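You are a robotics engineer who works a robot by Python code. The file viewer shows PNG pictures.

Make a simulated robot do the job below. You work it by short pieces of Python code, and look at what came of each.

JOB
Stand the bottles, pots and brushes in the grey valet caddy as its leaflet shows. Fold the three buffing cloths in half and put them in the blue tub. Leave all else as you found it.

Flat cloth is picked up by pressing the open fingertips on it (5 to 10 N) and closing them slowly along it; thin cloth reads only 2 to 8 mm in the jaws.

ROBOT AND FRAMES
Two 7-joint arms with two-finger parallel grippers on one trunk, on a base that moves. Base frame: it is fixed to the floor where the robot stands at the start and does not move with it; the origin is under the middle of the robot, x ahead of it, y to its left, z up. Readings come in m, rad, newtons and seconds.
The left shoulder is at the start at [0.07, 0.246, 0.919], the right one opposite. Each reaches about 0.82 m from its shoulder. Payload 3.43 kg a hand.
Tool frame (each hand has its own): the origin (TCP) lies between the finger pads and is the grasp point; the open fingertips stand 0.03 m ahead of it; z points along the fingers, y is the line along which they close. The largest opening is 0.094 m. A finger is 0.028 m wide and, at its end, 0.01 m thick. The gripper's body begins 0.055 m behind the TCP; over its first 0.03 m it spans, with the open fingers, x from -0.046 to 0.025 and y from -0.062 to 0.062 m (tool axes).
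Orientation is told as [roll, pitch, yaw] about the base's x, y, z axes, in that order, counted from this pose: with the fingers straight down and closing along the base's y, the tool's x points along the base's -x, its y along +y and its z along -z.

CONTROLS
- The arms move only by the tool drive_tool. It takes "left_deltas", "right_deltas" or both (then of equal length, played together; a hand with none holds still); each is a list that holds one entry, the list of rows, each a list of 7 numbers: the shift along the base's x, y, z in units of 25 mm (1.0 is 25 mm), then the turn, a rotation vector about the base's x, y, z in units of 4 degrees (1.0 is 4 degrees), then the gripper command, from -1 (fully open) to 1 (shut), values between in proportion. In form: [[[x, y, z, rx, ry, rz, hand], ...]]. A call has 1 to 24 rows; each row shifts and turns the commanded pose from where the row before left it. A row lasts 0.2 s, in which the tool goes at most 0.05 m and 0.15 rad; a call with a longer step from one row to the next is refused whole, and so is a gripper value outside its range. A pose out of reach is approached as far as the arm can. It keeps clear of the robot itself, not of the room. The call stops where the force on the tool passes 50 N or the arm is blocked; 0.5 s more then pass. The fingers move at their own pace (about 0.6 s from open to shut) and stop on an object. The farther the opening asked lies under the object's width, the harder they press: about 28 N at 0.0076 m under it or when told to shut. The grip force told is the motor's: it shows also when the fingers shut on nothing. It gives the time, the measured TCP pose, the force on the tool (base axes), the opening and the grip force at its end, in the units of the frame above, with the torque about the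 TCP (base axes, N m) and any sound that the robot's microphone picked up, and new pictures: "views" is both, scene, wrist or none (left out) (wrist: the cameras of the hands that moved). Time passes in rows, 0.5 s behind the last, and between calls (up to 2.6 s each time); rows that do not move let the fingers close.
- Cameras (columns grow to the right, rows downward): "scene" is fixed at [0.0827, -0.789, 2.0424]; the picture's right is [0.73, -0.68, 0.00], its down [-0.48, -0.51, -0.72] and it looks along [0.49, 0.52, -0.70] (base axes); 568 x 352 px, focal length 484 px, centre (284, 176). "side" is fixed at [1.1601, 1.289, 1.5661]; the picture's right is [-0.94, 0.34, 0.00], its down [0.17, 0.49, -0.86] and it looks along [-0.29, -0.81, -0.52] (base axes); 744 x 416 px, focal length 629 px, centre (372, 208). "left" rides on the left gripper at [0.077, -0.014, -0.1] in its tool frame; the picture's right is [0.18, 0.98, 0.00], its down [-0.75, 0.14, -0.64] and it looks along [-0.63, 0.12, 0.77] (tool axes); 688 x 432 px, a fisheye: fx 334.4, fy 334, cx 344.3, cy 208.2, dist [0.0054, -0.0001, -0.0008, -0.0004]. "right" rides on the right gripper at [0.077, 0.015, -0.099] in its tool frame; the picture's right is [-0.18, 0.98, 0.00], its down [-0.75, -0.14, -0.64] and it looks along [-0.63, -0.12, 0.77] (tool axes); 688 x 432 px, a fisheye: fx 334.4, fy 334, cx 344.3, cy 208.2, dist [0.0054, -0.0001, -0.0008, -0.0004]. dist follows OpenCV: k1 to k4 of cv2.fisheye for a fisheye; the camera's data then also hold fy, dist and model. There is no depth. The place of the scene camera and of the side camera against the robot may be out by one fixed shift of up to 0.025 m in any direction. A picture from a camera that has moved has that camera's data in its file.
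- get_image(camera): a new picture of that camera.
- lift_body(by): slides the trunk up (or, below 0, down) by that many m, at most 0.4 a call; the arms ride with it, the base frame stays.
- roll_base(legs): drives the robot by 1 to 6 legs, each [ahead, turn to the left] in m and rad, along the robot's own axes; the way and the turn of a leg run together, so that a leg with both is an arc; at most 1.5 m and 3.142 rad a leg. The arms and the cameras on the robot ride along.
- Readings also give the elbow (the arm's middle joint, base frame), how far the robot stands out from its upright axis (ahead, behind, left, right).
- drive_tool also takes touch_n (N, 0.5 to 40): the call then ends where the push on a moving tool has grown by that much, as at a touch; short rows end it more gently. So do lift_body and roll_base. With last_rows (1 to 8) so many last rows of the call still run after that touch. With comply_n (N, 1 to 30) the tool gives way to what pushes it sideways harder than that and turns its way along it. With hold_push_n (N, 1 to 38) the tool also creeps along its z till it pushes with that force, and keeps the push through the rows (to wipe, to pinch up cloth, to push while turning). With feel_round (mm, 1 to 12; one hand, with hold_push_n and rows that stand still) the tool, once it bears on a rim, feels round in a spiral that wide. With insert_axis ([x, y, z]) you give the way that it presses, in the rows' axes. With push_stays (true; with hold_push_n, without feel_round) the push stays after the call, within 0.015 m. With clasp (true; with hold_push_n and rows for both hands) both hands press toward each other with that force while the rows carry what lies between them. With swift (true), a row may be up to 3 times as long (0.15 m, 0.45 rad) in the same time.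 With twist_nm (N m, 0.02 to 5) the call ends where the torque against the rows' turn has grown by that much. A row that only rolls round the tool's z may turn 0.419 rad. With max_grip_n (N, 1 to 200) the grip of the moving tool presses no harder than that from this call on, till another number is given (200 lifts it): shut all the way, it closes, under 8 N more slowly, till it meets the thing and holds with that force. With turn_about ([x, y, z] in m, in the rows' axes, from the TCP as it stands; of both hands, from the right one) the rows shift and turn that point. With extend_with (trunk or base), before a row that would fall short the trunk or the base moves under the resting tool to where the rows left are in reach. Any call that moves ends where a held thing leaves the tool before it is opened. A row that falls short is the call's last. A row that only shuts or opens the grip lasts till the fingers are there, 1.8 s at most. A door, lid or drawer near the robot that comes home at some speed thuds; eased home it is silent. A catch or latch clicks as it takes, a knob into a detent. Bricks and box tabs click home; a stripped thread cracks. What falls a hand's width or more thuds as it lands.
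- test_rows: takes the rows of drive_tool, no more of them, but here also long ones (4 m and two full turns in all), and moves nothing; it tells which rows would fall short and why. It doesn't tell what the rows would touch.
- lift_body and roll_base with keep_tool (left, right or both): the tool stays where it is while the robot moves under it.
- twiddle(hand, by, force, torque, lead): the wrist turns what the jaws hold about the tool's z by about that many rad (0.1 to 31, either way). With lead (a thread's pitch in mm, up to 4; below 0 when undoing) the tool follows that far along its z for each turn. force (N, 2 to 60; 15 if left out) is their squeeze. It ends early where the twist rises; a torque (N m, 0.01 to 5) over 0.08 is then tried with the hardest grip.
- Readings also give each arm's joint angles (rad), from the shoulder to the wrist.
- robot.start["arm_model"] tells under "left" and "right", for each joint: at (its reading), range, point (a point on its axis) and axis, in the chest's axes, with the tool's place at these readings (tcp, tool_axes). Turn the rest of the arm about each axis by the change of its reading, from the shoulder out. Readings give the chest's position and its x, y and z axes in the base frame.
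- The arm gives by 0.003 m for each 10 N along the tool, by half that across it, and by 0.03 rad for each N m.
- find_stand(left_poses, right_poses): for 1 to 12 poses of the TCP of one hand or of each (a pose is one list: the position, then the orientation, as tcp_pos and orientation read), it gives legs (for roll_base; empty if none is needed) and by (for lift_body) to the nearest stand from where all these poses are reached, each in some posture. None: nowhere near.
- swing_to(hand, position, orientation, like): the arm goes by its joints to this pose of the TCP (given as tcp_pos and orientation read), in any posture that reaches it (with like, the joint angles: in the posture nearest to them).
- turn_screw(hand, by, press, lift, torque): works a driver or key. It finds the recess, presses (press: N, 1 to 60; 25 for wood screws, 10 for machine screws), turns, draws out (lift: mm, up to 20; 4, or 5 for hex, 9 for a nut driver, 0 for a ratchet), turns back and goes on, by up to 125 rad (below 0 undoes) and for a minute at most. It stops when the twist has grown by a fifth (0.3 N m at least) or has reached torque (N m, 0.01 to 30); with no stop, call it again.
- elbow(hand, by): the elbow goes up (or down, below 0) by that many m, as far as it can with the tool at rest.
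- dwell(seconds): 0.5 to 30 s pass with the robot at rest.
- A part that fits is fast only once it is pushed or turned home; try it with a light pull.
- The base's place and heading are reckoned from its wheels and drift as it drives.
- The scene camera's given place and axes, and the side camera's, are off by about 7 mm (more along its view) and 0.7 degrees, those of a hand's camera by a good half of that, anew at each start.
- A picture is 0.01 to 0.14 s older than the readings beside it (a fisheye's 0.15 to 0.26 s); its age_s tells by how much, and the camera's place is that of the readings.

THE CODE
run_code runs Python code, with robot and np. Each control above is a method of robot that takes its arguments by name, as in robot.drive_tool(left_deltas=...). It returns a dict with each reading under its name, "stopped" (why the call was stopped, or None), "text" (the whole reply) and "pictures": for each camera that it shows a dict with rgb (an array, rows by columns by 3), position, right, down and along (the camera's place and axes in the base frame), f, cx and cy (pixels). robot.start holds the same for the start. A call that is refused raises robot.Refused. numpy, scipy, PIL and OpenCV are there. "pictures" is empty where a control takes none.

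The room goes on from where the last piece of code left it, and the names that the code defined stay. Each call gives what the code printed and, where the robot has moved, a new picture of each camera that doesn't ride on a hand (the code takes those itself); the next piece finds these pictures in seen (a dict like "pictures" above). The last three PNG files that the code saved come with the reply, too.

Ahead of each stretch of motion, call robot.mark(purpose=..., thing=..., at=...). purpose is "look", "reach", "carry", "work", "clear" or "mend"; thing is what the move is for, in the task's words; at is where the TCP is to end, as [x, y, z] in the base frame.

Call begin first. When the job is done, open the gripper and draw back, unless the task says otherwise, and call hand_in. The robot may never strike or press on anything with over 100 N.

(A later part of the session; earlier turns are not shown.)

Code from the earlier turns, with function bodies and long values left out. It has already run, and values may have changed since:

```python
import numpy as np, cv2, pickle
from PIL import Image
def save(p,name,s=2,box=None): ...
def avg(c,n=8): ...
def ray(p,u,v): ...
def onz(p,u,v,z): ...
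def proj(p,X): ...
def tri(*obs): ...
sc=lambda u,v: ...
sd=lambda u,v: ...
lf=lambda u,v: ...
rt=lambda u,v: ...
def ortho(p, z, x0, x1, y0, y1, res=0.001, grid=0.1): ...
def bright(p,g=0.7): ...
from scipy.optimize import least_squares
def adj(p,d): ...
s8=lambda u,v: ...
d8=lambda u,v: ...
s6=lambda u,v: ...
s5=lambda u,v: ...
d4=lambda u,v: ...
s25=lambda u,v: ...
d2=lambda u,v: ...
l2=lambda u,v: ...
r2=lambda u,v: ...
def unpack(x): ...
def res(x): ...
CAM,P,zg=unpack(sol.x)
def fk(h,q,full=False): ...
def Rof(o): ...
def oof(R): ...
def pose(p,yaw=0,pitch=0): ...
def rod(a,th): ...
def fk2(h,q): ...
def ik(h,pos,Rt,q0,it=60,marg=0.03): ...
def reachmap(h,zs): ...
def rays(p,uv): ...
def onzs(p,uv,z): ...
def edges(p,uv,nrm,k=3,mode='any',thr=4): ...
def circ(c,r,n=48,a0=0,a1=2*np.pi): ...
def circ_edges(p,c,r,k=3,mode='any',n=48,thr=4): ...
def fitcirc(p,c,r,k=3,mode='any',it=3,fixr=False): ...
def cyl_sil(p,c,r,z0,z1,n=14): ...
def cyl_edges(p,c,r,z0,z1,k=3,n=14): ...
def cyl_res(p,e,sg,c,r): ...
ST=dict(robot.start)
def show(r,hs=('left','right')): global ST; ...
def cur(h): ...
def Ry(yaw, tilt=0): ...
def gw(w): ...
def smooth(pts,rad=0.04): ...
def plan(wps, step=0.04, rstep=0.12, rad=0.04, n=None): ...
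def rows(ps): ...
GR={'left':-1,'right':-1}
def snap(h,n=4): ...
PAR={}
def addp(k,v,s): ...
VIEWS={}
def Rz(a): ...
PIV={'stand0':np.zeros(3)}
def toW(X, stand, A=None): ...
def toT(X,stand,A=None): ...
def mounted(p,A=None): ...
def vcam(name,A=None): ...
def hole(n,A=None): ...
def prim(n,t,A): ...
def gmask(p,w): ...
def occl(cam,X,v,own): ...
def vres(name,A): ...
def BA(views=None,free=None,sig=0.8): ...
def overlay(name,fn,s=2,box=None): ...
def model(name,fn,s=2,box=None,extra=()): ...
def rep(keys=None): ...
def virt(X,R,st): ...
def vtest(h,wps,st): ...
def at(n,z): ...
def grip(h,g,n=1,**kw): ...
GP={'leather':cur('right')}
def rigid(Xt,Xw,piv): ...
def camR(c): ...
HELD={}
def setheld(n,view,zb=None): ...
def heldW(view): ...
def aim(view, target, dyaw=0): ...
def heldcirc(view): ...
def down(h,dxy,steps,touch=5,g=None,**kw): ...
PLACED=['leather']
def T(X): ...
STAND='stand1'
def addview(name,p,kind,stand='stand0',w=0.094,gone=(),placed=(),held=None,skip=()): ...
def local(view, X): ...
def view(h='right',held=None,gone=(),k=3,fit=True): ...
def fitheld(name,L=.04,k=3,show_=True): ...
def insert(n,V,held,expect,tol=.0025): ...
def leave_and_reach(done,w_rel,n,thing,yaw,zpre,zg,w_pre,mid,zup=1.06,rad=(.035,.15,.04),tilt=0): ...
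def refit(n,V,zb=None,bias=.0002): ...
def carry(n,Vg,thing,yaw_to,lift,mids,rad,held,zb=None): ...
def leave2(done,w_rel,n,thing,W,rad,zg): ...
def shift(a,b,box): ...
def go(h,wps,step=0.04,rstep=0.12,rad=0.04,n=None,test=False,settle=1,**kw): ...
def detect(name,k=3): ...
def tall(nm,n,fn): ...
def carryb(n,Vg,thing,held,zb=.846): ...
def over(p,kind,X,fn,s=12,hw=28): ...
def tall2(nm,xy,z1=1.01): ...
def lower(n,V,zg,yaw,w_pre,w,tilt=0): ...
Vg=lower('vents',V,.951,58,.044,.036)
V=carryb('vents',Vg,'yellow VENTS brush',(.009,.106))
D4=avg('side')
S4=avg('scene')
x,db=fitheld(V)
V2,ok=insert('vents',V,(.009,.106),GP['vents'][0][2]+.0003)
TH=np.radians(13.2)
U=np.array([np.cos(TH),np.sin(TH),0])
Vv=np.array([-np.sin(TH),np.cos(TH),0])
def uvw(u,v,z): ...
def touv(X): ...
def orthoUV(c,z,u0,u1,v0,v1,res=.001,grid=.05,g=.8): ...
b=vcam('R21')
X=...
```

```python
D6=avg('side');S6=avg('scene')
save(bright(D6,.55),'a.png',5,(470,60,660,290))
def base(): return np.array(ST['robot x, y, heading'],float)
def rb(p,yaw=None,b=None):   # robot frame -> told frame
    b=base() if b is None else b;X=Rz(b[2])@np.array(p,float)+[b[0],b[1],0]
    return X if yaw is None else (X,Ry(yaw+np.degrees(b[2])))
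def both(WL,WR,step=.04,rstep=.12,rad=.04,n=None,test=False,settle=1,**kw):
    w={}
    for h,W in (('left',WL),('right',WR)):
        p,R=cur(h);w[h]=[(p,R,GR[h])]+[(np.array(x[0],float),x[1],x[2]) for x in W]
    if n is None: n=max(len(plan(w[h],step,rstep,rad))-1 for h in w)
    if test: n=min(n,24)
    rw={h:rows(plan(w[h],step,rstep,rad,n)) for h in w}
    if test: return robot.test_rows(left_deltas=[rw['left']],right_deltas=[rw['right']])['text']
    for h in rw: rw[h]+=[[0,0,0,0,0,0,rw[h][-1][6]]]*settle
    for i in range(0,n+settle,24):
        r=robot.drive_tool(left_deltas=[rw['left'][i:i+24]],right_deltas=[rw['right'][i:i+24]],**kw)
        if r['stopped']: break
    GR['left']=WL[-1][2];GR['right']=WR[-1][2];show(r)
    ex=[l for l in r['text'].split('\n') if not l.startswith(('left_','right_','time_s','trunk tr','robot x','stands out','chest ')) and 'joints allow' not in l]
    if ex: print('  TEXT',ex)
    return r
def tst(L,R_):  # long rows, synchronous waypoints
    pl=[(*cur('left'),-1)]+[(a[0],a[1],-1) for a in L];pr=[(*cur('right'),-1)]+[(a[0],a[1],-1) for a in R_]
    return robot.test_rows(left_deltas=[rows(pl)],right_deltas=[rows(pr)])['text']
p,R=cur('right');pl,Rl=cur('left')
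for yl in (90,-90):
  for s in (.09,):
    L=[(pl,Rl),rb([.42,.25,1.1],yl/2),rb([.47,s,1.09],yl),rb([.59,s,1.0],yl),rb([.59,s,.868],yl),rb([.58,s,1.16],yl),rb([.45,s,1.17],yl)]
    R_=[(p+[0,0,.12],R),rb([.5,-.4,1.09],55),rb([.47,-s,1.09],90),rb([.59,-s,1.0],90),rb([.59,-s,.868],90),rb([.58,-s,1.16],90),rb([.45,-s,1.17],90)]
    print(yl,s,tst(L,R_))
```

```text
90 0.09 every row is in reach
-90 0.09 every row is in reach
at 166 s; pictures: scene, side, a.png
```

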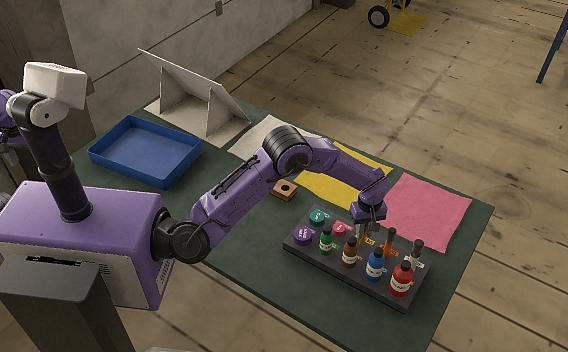

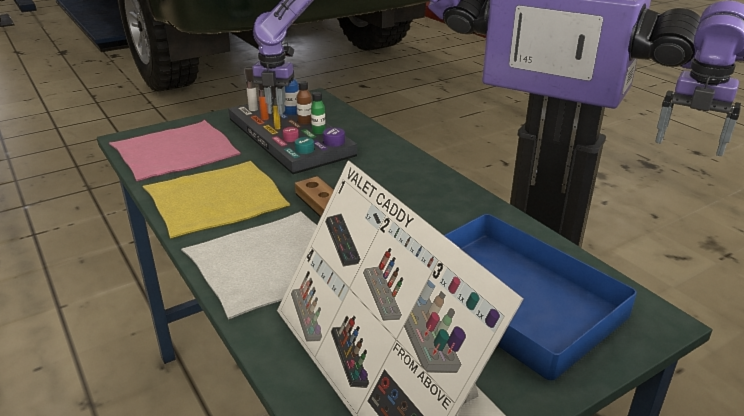

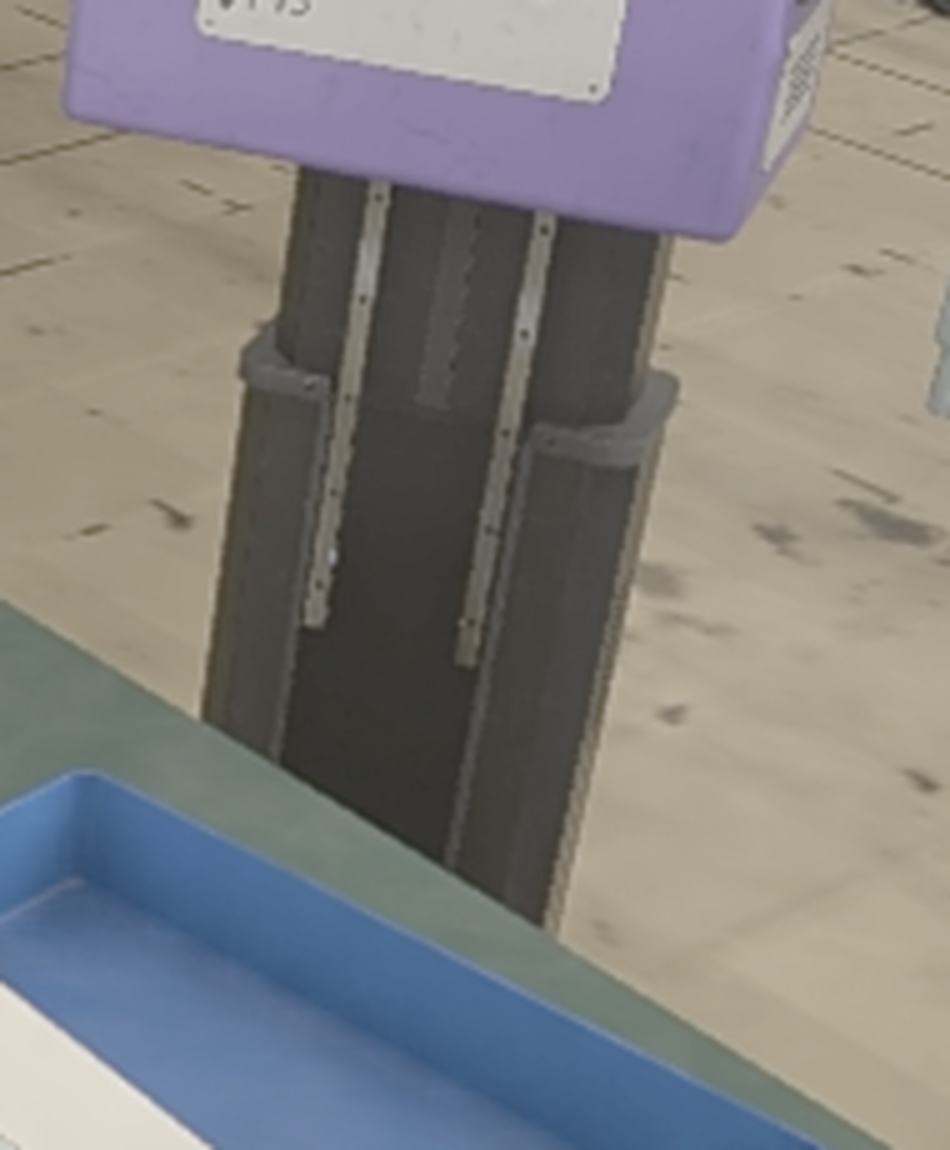

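```python
cD=vcam('D1');bW=np.r_[toW([.1795,.0,0],'stand1')[:2],.6805+PAR['stand1'][2]];print(bW)
def sym(a,b):
    f=lambda x:np.r_[proj(cD,rb([x[0],-x[1],x[2]],b=bW))[0]-[470+a[0]/5,60+a[1]/5],proj(cD,rb([x[0],x[1],x[2]],b=bW))[0]-[470+b[0]/5,60+b[1]/5]]
    s=least_squares(f,[0,.1,.8]);return s.x,s.fun.round(1)
print('collar',sym((250,378),(632,455)));print('collar in',sym((328,385),(535,432)));print('rail',sym((315,622),(467,658)));print('chest',sym((66,112),(735,238)))
def cloth_outline(c,seed,z=.841,res=.001,R=.17,tol=38):
    im=orthoUV(c,z,seed[0]-R,seed[0]+R,seed[1]-R,seed[1]+R,res,0,1)
    lab=cv2.GaussianBlur(im,(0,0),1.5).astype(float);n=im.shape[0];ref=np.median(lab[n//2-30:n//2+30,n//2-30:n//2+30].reshape(-1,3),0)
    bg=np.array([55,65,52.]);t=((lab-bg)@(ref-bg))/((ref-bg)@(ref-bg));m=(t>.5).astype(np.uint8)
    m=cv2.morphologyEx(m,cv2.MORPH_OPEN,np.ones((3,3),np.uint8));k,l=cv2.connectedComponents(m);m=(l==l[n//2,n//2]).astype(np.uint8)
    ct=max(cv2.findContours(m,0,1)[0],key=len)[:,0];Q=np.c_[seed[0]+R-ct[:,1]*res,seed[1]+R-ct[:,0]*res]
    cs=[Q[np.argmax(Q@np.array(d))] for d in((-1,1),(-1,-1),(1,-1),(1,1))]
    return np.array(cs),Q
addview('S6',S6,'S');addview('D6',D6,'D');c6=vcam('S6');d6=vcam('D6');del VIEWS['S6'],VIEWS['D6']
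for nm,sd_,cams in (('white',(1.04,.035),[c6]),('yellow',(1.04,-.268),[vcam('S2'),d6]),('pink',(1.04,-.568),[vcam('S2'),d6])):
    for c in cams: print(nm,cloth_outline(c,sd_)[0].round(3).tolist())
for nm in ('w2','w3','w4','tubNL','tubFL','tubFR','tubNR','lfTR','lfBR','tNL','tNR','tFR'): print(nm,touv(P[nm]))
Image.fromarray(np.hstack([orthoUV(vcam('L1'),.8955,.55,1.0,.15,.62,.0007,.05),orthoUV(vcam('S2'),.8955,.55,1.0,.15,.62,.0007,.05)])).save('a.png')
Image.fromarray(np.hstack([orthoUV(vcam('R17'),.8415,.85,1.22,-.15,.25,.0006,.05),orthoUV(vcam('R43'),.8415,.85,1.22,-.45,-.05,.0006,.05)])).save('b.png')
```

```text
[ 0.1784 -0.0011  0.6954]
collar (array([-0.0867,  0.1096,  0.8114]), array([ 0.2, -0.8, -0.2,  0.8]))
collar in (array([-0.0688,  0.0592,  0.8232]), array([-0. ,  0.1,  0. , -0.1]))
rail (array([-0.0674,  0.0453,  0.6736]), array([ 0.1, -0.3, -0.1,  0.3]))
chest (array([0.1131, 0.166 , 1.0241]), array([ 0. , -0.1, -0. ,  0.1]))
white [[0.908, 0.16], [0.871, -0.014], [1.183, -0.134], [1.184, 0.159]]
yellow [[0.916, -0.136], [0.902, -0.387], [1.173, -0.404], [1.187, -0.152]]
yellow [[0.913, -0.139], [0.898, -0.392], [1.17, -0.41], [1.183, -0.154]]
pink [[0.906, -0.448], [0.912, -0.694], [1.182, -0.694], [1.178, -0.445]]
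pink [[0.905, -0.449], [0.906, -0.712], [1.178, -0.705], [1.175, -0.446]]
w2 [ 0.9019 -0.0969  0.8382]
w3 [ 1.172  -0.0997  0.8382]
w4 [1.1722 0.1505 0.8382]
tubNL [0.579  0.5274 0.8922]
tubFL [0.8098 0.5582 0.8922]
tubFR [0.8515 0.2329 0.8922]
tubNR [0.6213 0.198  0.8922]
lfTR [0.9445 0.1885 1.1008]
lfBR [1.0916 0.1795 0.8369]
tNL [0.479  0.6254 0.8321]
tNR [ 0.4759 -0.7696  0.8321]
tFR [ 1.1913 -0.7648  0.8321]
at 166 s; pictures: a.png, b.png
```

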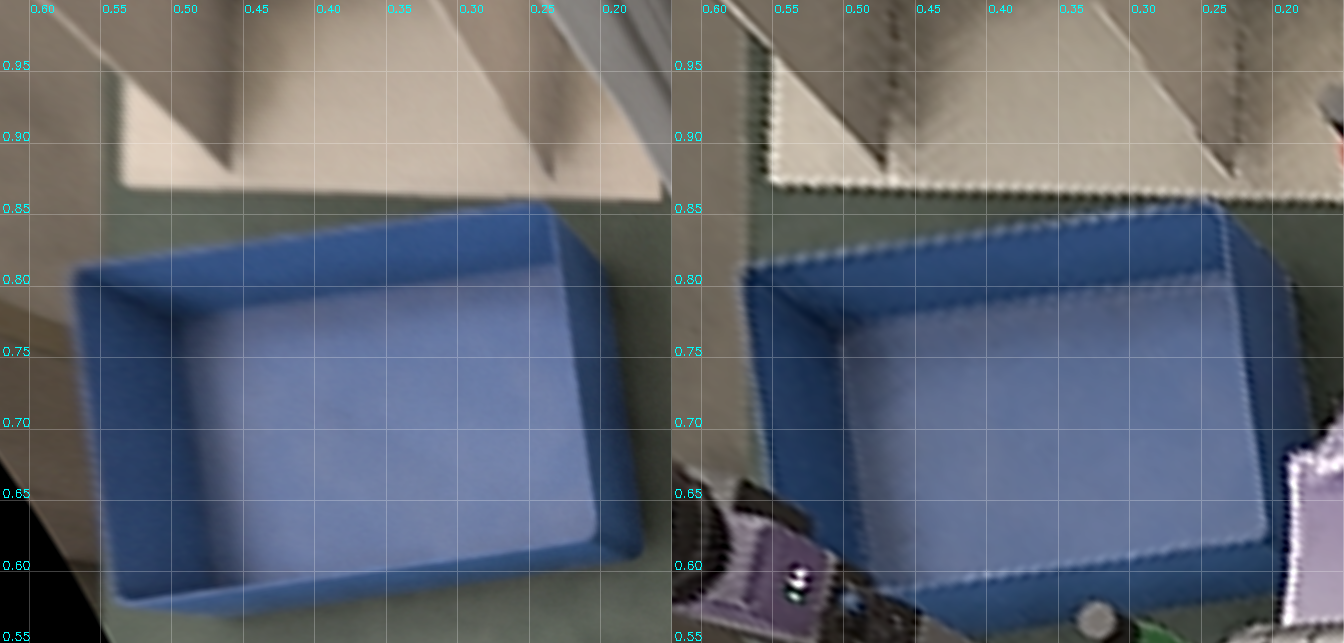

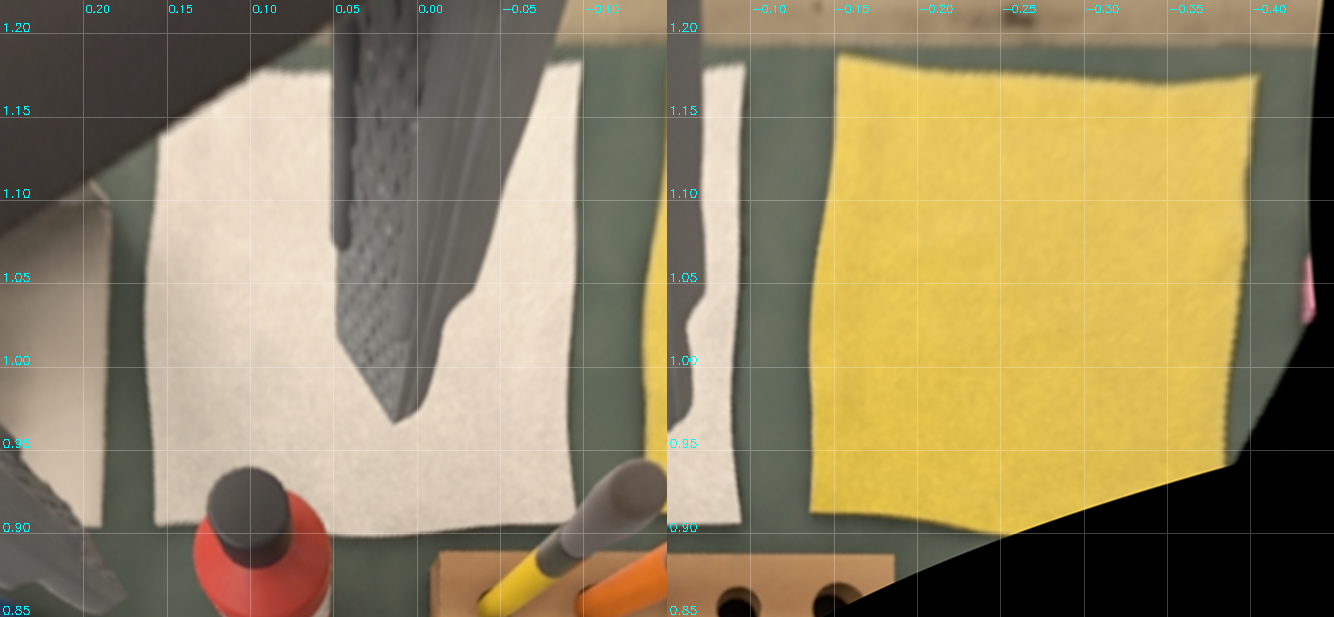

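```python
CL={'white':(1.040,.033,0.),'yellow':(1.040,-.268,-3.),'pink':(1.041,-.568,.9)}
TUB=(.718,.386,7.8)
def pair(c,s,z,half=.09,off=0):
    a=np.radians(c[2]);e1=np.array([np.cos(a),np.sin(a)]);e2=np.array([-np.sin(a),np.cos(a)])
    return [(uvw(*(np.array(c[:2])+s*e1+(off+sg*half)*e2),z),np.degrees(TH)+c[2]+90) for sg in (1,-1)]
def standW(st): return np.r_[uvw(st[0],st[1],0)[:2],TH+np.radians(st[2])]
def inrob(X,yaw,st):
    b=standW(st);return Rz(-b[2])@(X-[b[0],b[1],0]),yaw-np.degrees(b[2])
preL=[(pl,Rl),rb([.42,.25,1.1],45),rb([.47,.09,1.12],90)];preR=[(p+[0,0,.12],R),rb([.5,-.4,1.1],55),rb([.47,-.09,1.12],90)]
def vt2(seq,st,pre=True):
    L=list(preL) if pre else [];R_=list(preR) if pre else []
    for a,b in seq: L.append(rb(*inrob(*a,st)));R_.append(rb(*inrob(*b,st)))
    return tst(L,R_)[:200]
for nm,sts in (('yellow',[(.45,-.2,-6),(.44,-.26,-3)]),('pink',[(.465,-.38,-10),(.47,-.36,-14)]),('white',[(.45,-.17,15),(.45,-.14,12)])):
    for st in sts:
        c=CL[nm];print(nm,st,[inrob(*a,st)[0].round(3) for a in pair(c,0,.87)],vt2([pair(c,-.03,1.08),pair(c,0,1.0),pair(c,0,.866),pair(c,0,1.1),pair(c,-.1,1.17)],st))
for st in [(.41,-.015,52),(.38,.02,45),(.32,.1,33),(.27,.18,22),(.33,.0,45)]:
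    print('tub',st,[inrob(*a,st)[0].round(3) for a in pair(TUB,0,.87)],vt2([pair(TUB,.08,1.12),pair(TUB,.08,1.0),pair(TUB,-.06,.885),pair(TUB,-.07,1.08)],st))
```

```text
yellow (0.45, -0.2, -6) [array([0.589, 0.084, 0.87 ]), array([ 0.599, -0.096,  0.87 ])] every row is in reach
yellow (0.44, -0.26, -3) [array([0.6  , 0.113, 0.87 ]), array([ 0.6  , -0.067,  0.87 ])] every row is in reach
pink (0.465, -0.38, -10) [array([0.583, 0.003, 0.87 ]), array([ 0.617, -0.173,  0.87 ])] every row is in reach
pink (0.47, -0.36, -14) [array([0.581, 0.023, 0.87 ]), array([ 0.628, -0.151,  0.87 ])] every row is in reach
white (0.45, -0.17, 15) [array([0.646, 0.13 , 0.87 ]), array([ 0.599, -0.044,  0.87 ])] every row is in reach
white (0.45, -0.14, 12) [array([0.632, 0.135, 0.87 ]), array([ 0.594, -0.041,  0.87 ])] every row is in reach
tub (0.41, -0.015, 52) [array([0.568, 0.069, 0.87 ]), array([ 0.443, -0.06 ,  0.87 ])] right hand would fall short: row 6 (row 6: the arm would meet the robot's body; short by 0.011 m and 0.0 rad; another posture of the arm reaches the last pose; with extend_with the robot looks for a p
tub (0.38, 0.02, 45) [array([0.552, 0.091, 0.87 ]), array([ 0.443, -0.052,  0.87 ])] right hand would fall short: row 6 (row 6: the arm would meet the robot's body; short by 0.021 m and 0.0 rad; another posture of the arm reaches the last pose; with extend_with the robot looks for a p
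tub (0.32, 0.1, 33) [array([0.528, 0.105, 0.87 ]), array([ 0.451, -0.058,  0.87 ])] every row is in reach
tub (0.27, 0.18, 22) [array([0.515, 0.11 , 0.87 ]), array([ 0.47 , -0.064,  0.87 ])] every row is in reach
tub (0.33, 0.0, 45) [array([0.602, 0.07 , 0.87 ]), array([ 0.493, -0.073,  0.87 ])] left hand would fall short: row 4, 5 (row 4: the arm is stretched; short by 0.023 m and 0.07 rad; another posture of the arm reaches the last pose; with extend_with the robot looks for a place from wh
at 166 s; pictures: scene, side
```

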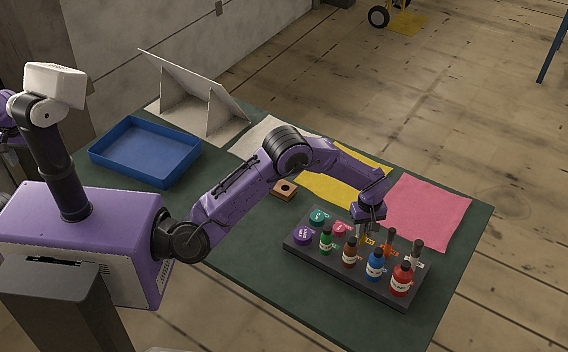

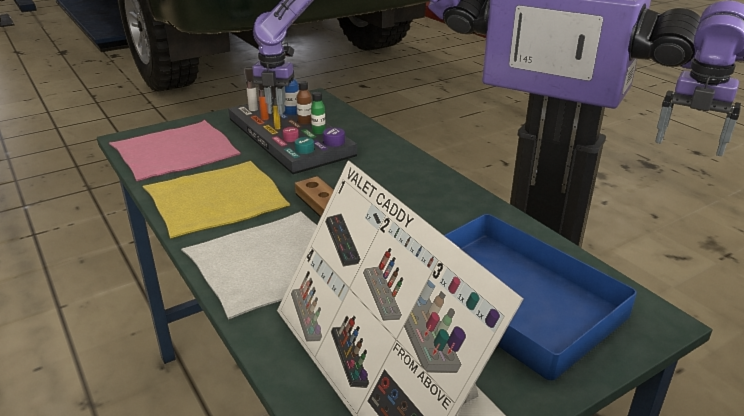

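```python
stY=(.46,-.12,-15)
a,b=[rb(*inrob(*q,stY)) for q in pair(CL['yellow'],-.02,1.08)]
p,R=cur('right');pl,Rl=cur('left')
WL=[(rb([.46,.26,1.1]),Ry(39+50),gw(.08)),(a[0],a[1],gw(.07))]
WR=[(p+[0,0,.13],R,gw(.036)),(rb([.54,-.42,1.085]),Ry(95),gw(.06)),(b[0],b[1],gw(.07))]
GR['right']=gw(.036);tx=both(WL,WR,rad=[.04,.15],test=True);print(tx,a[0],b[0]);GR['right']=1
if tx=='every row is in reach':
    PLACED.append('vents')
    robot.mark(purpose='clear',thing='yellow VENTS brush',at=list(p+[0,0,.13]))
    grip('right',gw(.036))
    robot.mark(purpose='reach',thing='yellow buffing cloth',at=list(T(pair(CL['yellow'],0,.87)[1][0])))
    r=both(WL,WR,rad=[.04,.15],step=.045,settle=0)
```

```text
every row is in reach [0.5601 0.42   1.08  ] [0.6999 0.3066 1.08  ]
stopped: None t 166.6 base [0.1817, -0.0031, 0.68] chest z 1.1902 []
  right [0.8636, -0.2947, 0.9502] [-0.1 -0.2 58.2] F [0.1, -1.5, 0.8] w 0.0363 0.1 q [2.553, 0.674, -0.778, 1.494, 0.276, -0.913, -1.1] el [0.618, -0.215, 1.356]
stopped: None t 171.1 base [0.1817, -0.0032, 0.68] chest z 1.1901 []
  left [0.5601, 0.4191, 1.0807] [  0.   -0.2 141. ] F [-0.3, 0.3, -0.5] w 0.0718 0.2 q [2.318, 0.148, 0.677, 1.368, -0.211, -1.422, 2.857] el [0.24, 0.398, 1.37]
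  right [0.6991, 0.3068, 1.0798] [  0.3   0.2 141. ] F [0.1, -0.6, 0.2] w 0.0682 0.0 q [2.354, -0.213, 0.199, 1.147, 0.407, -1.408, -1.089] el [0.518, 0.043, 1.368]
at 171 s; pictures: scene, side
```

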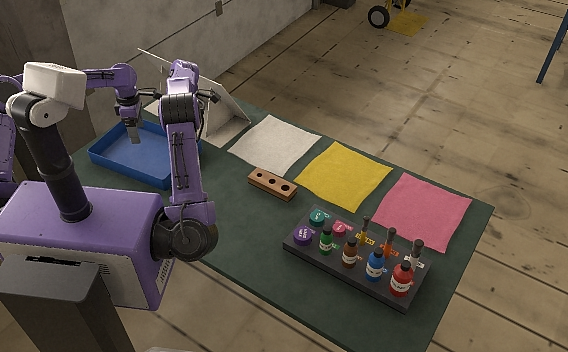

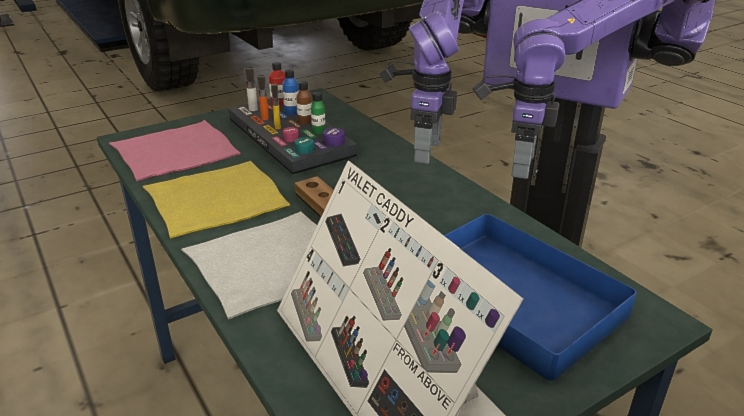

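```python
D7=avg('side');S7=avg('scene');save(bright(D7),'a.png',8,(220,55,370,180))
c=CL['yellow'];tx=vt2([pair(c,0,1.0),pair(c,0,.866),pair(c,0,1.1),pair(c,-.1,1.17)],stY,pre=False);print(tx)
def truebase():
    b=base();return np.r_[toW([b[0],b[1],0],STAND)[:2],b[2]+PAR[STAND][2]]
def baseUV():
    b=truebase();return np.r_[touv([b[0],b[1],0])[:2],np.degrees(b[2]-TH)]
NS=[1]
def newstand():
    global STAND
    b=base();tb=truebase();NS[0]+=1;nm='stand%d'%NS[0];PIV[nm]=np.r_[b[:2],0]
    addp(nm,[tb[0]-b[0],tb[1]-b[1],tb[2]-b[2],PAR[STAND][3]],[.02,.02,.03,.0007]);STAND=nm
b0=baseUV();d=np.array(stY[:2])-b0[:2];hd=np.degrees(np.arctan2(d[1],d[0]));print(b0,hd,np.linalg.norm(d))
if tx=='every row is in reach':
    r=robot.roll_base(legs=[[0,float(np.radians(hd-b0[2]))],[float(np.linalg.norm(d)),0]]);show(r);newstand();print(baseUV())
    VR=view('right',fit=False);VL=view('left',fit=False);model(VR,'b.png');model(VL,'c.png')
```

```text
every row is in reach
[ 0.1749 -0.0454 26.6168] -14.661047870203797 0.2946598961010506
stopped: None t 175.5 base [0.4775, -0.0118, -0.038] chest z 1.19 []
  left [1.0396, 0.0556, 1.0795] [ 0.1  0.  99.8] F [1.0, -0.9, -0.3] w 0.0718 0.0 q [2.32, 0.152, 0.675, 1.372, -0.209, -1.417, 2.852] el [0.783, 0.251, 1.37]
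  right [1.0701, -0.1209, 1.0791] [ 0.4  0.2 99.8] F [0.3, 0.2, 0.5] w 0.0682 0.1 q [2.354, -0.213, 0.199, 1.147, 0.405, -1.41, -1.089] el [0.758, -0.2, 1.368]
[  0.4621  -0.1171 -14.5216]
at 175 s; pictures: scene, side, a.png, b.png, c.png
```

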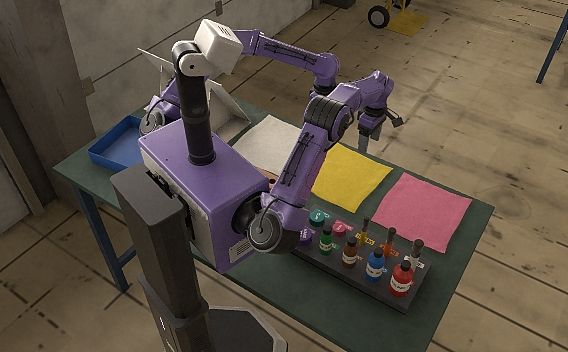

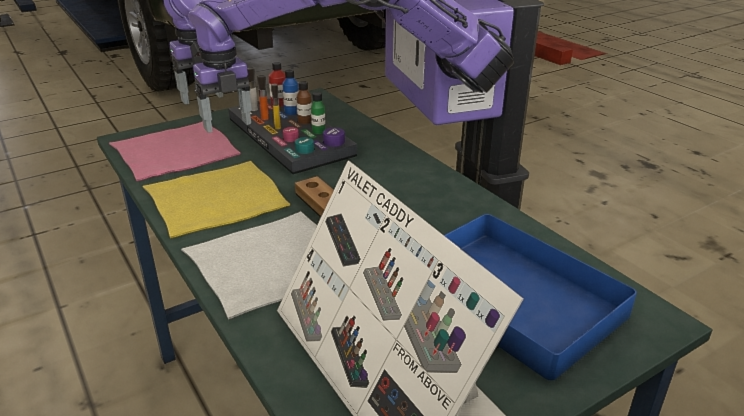

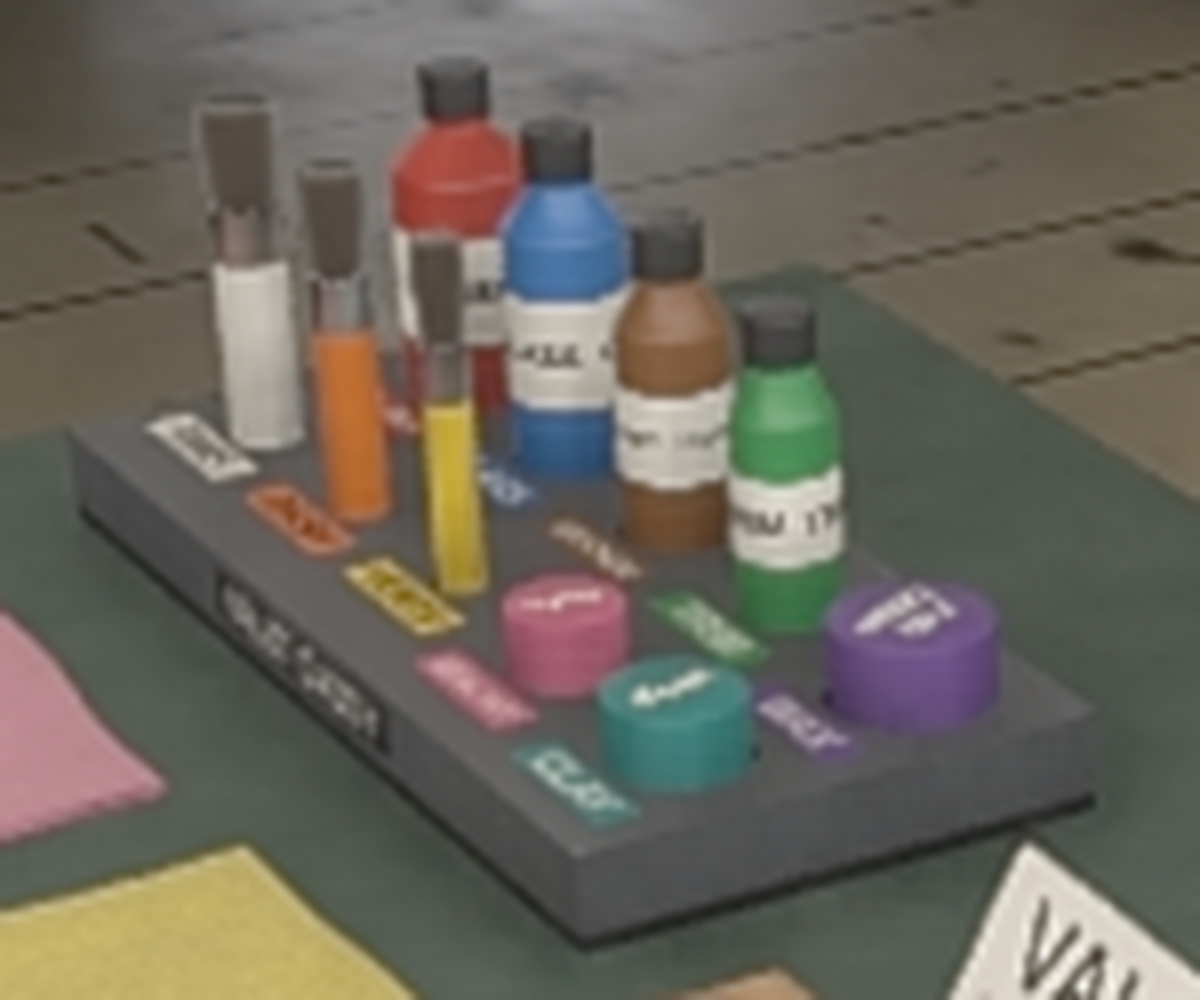

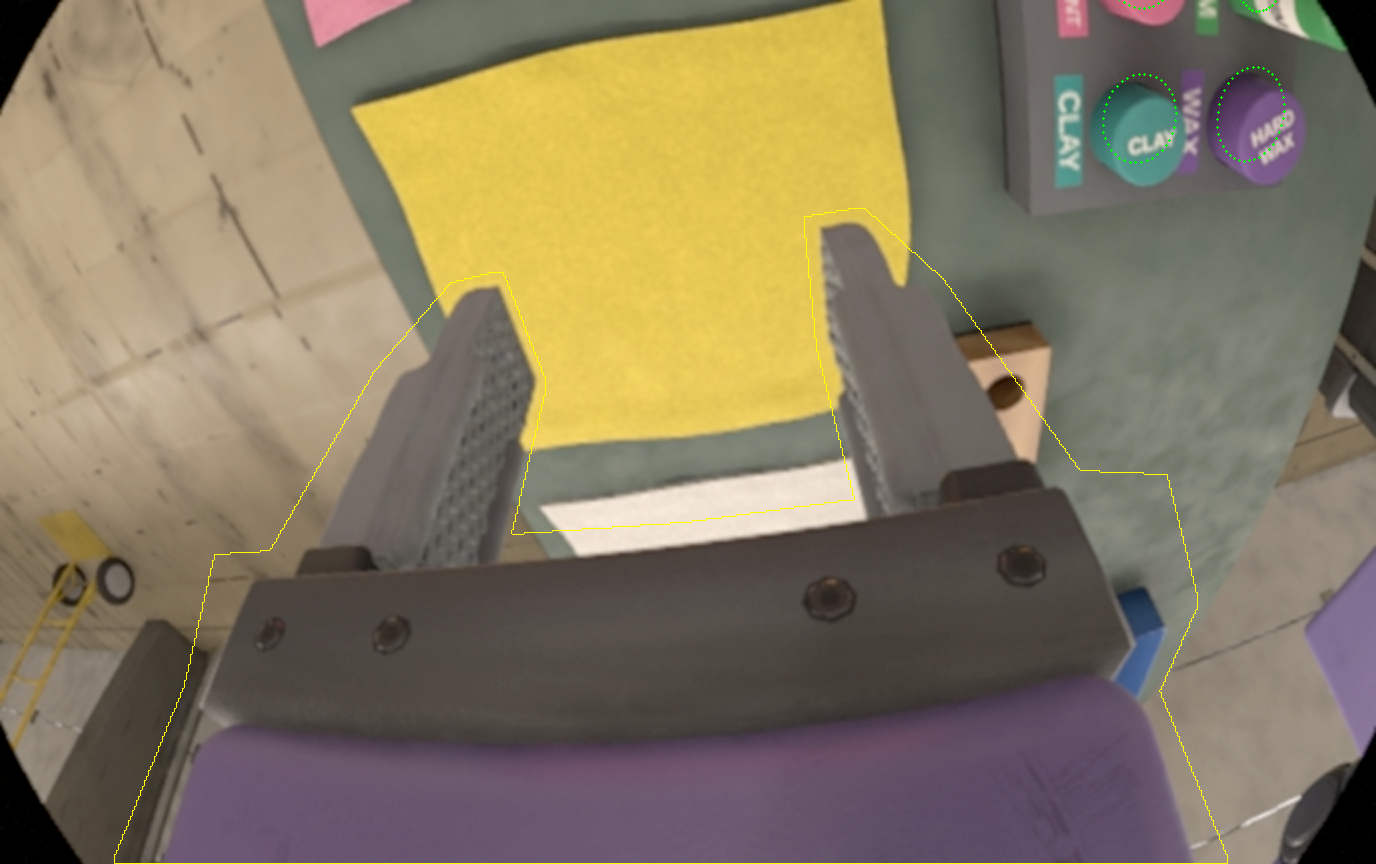

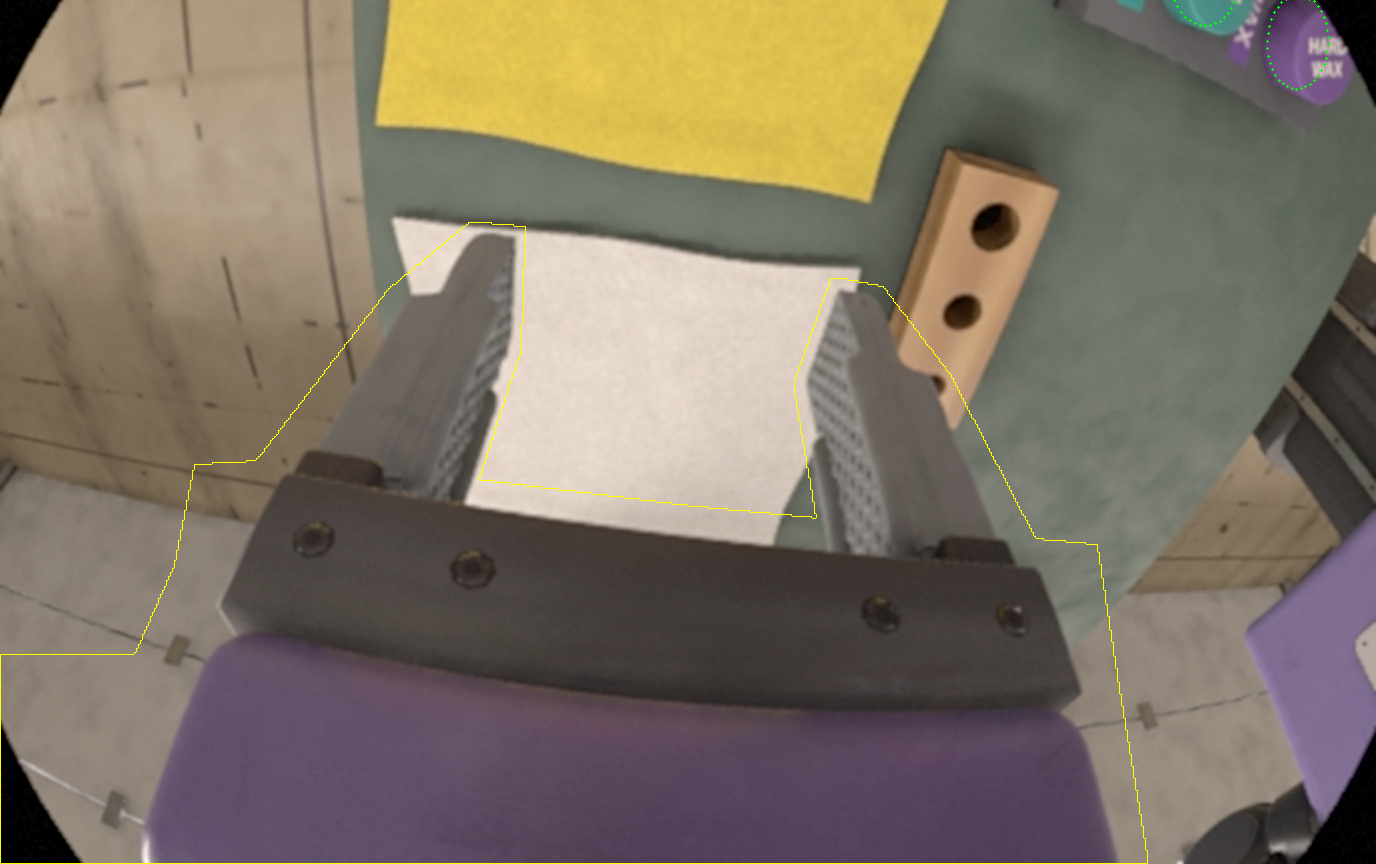

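```python
ZC=.841
LM={'yFR':uvw(1.174,-.405,ZC),'yFL':uvw(1.186,-.153,ZC),'yNL':uvw(.913,-.137,ZC),'yNR':uvw(.900,-.388,ZC),'wFR':uvw(1.182,-.098,ZC),'wNR':uvw(.906,-.095,ZC),'wNL':uvw(.906,.157,ZC),'wFL':uvw(1.18,.157,ZC),
'pFL':uvw(1.177,-.445,ZC),'pFR':uvw(1.181,-.694,ZC),'pNL':uvw(.906,-.448,ZC),'pNR':uvw(.91,-.695,ZC),'sR':np.r_[PAR['rims'][:2],.869],'sD':np.r_[PAR['dash'][:2],.869],'sV':np.r_[PAR['vents'][:2],.869],
'tFL':uvw(.812,.568,.8955),'tFR':uvw(.858,.238,.8955),'tNR':uvw(.624,.203,.8955),'tNL':uvw(.579,.536,.8955)}
def register(obs):
    Xt=[];Xw=[]
    for vn,k,(u,v) in obs:
        Xw.append(LM[k]);Xt.append(onz(mounted(VIEWS[vn]['p']),u/2,v/2,LM[k][2]-PAR[STAND][3]))
    s,f=rigid(Xt,Xw,PIV[STAND]);print('stand',s,'was',PAR[STAND],'res mm',(f*1000).round(1));PAR[STAND][:3]=s;print(baseUV())
register([(VR,'yFR',(352,107)),(VR,'wFR',(541,507)),(VR,'pFL',(318,46)),(VL,'yFL',(376,125)),(VL,'yNL',(871,202)),(VL,'wFR',(393,217)),(VL,'wNR',(860,268)),(VL,'sR',(995,227)),(VL,'sD',(961,312))])
Image.fromarray(np.hstack([orthoUV(vcam(VL),ZC,.85,1.22,-.45,-.05,.0006,.05),orthoUV(vcam(VR),ZC,.85,1.22,-.45,-.05,.0006,.05)])).save('a.png')
def told(q): return T(q[0]),Ry(q[1]-np.degrees(PAR[STAND][2]))
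def P2(c,s,z,g,**k):
    a,b=[told(q) for q in pair(c,s,z,**k)];return (*a,g),(*b,g)
def seq2(lst): return [a for a,b in lst],[b for a,b in lst]
c=CL['yellow']
print(both(*seq2([P2(c,0,1.02,gw(.07)),P2(c,0,.866,gw(.07))]),test=True))
```

```text
stand [-0.0053  0.0042  0.003 ] was [-0.0009  0.0033  0.0149  0.0011] res mm [ 0.2 -0.9  0.1  2.5  1.6  0.1 -0.1 -1.9 -1.9 -0.2 -2.3 -1.3  0.8 -0.1
  0.4  0.9  1.2  0.9]
[  0.458   -0.1152 -15.2026]
every row is in reach
at 175 s; pictures: scene, side, a.png
```

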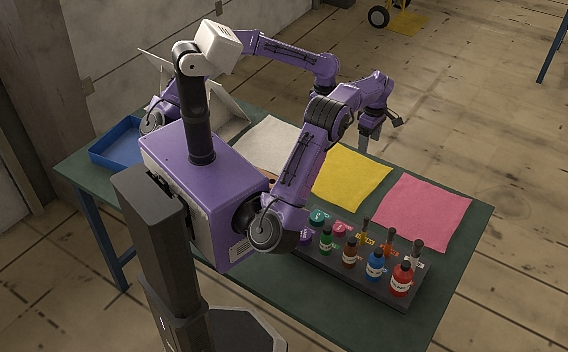

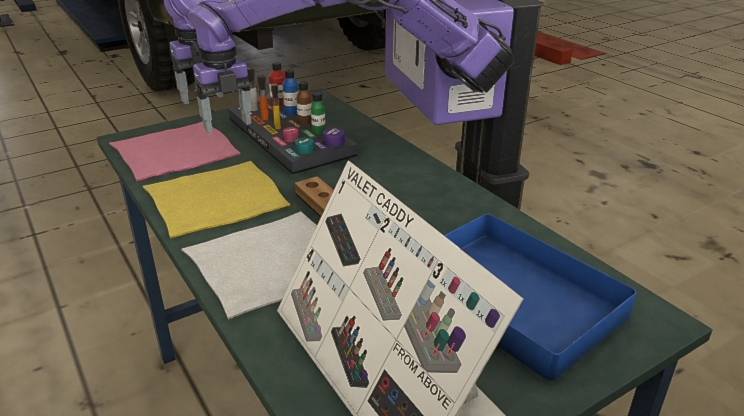

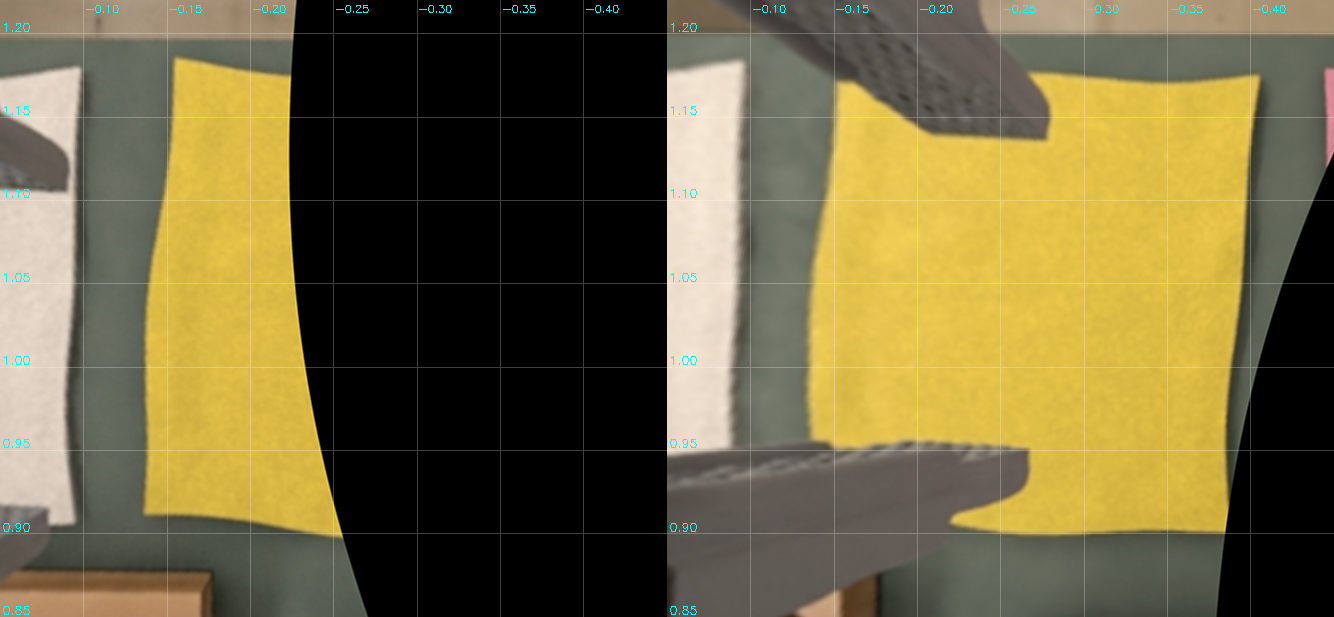

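```python
g0=gw(.07)
r=both(*seq2([P2(c,0,.98,g0),P2(c,0,.877,g0)]),step=.03,settle=0)
def hold2(gs,push=7,**kw):
    rw=[[0,0,0,0,0,0,float(g)] for g in gs]
    r=robot.drive_tool(left_deltas=[rw],right_deltas=[rw],hold_push_n=push,**kw);GR['left']=GR['right']=float(gs[-1]);show(r)
    print('  TEXT',[l for l in r['text'].split('\n') if not l.startswith(('left_','right_','time_s','trunk tr','robot x','stands out','chest ')) and 'joints allow' not in l]);return r
robot.mark(purpose='work',thing='yellow buffing cloth',at=list(cur('right')[0]-[0,0,.008]))
r=hold2([g0]*6)
save(bright(snap('left',2)),'a.png');save(bright(snap('right',2)),'b.png')
```

```text
stopped: None t 177.7 base [0.4774, -0.0118, -0.038] chest z 1.191 []
  left [1.062, 0.0594, 0.8771] [ 0.1  0.  99.8] F [0.5, -0.5, -0.3] w 0.0718 0.0 q [1.927, -0.017, 0.463, 1.192, -0.307, -1.005, 2.637] el [0.834, 0.205, 1.267]
  right [1.0932, -0.1181, 0.8765] [ 0.2 -0.2 99.8] F [-0.1, -0.7, 0.7] w 0.0682 0.1 q [1.848, -0.237, 0.143, 0.899, 0.213, -1.108, -1.161] el [0.816, -0.196, 1.239]
stopped: None t 179.2 base [0.4774, -0.0118, -0.038] chest z 1.1911 []
  left [1.0616, 0.0595, 0.8736] [-0.1  0.1 99.8] F [0.7, 0.0, 6.5] w 0.0695 2.1 q [1.915, -0.023, 0.459, 1.18, -0.307, -0.997, 2.632] el [0.835, 0.204, 1.263]
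  right [1.0928, -0.1182, 0.8746] [-0.2 -0.1 99.7] F [0.0, -0.3, 7.5] w 0.0684 0.5 q [1.838, -0.239, 0.141, 0.89, 0.209, -1.101, -1.162] el [0.817, -0.196, 1.237]
  TEXT []
at 179 s; pictures: scene, side, a.png, b.png
```

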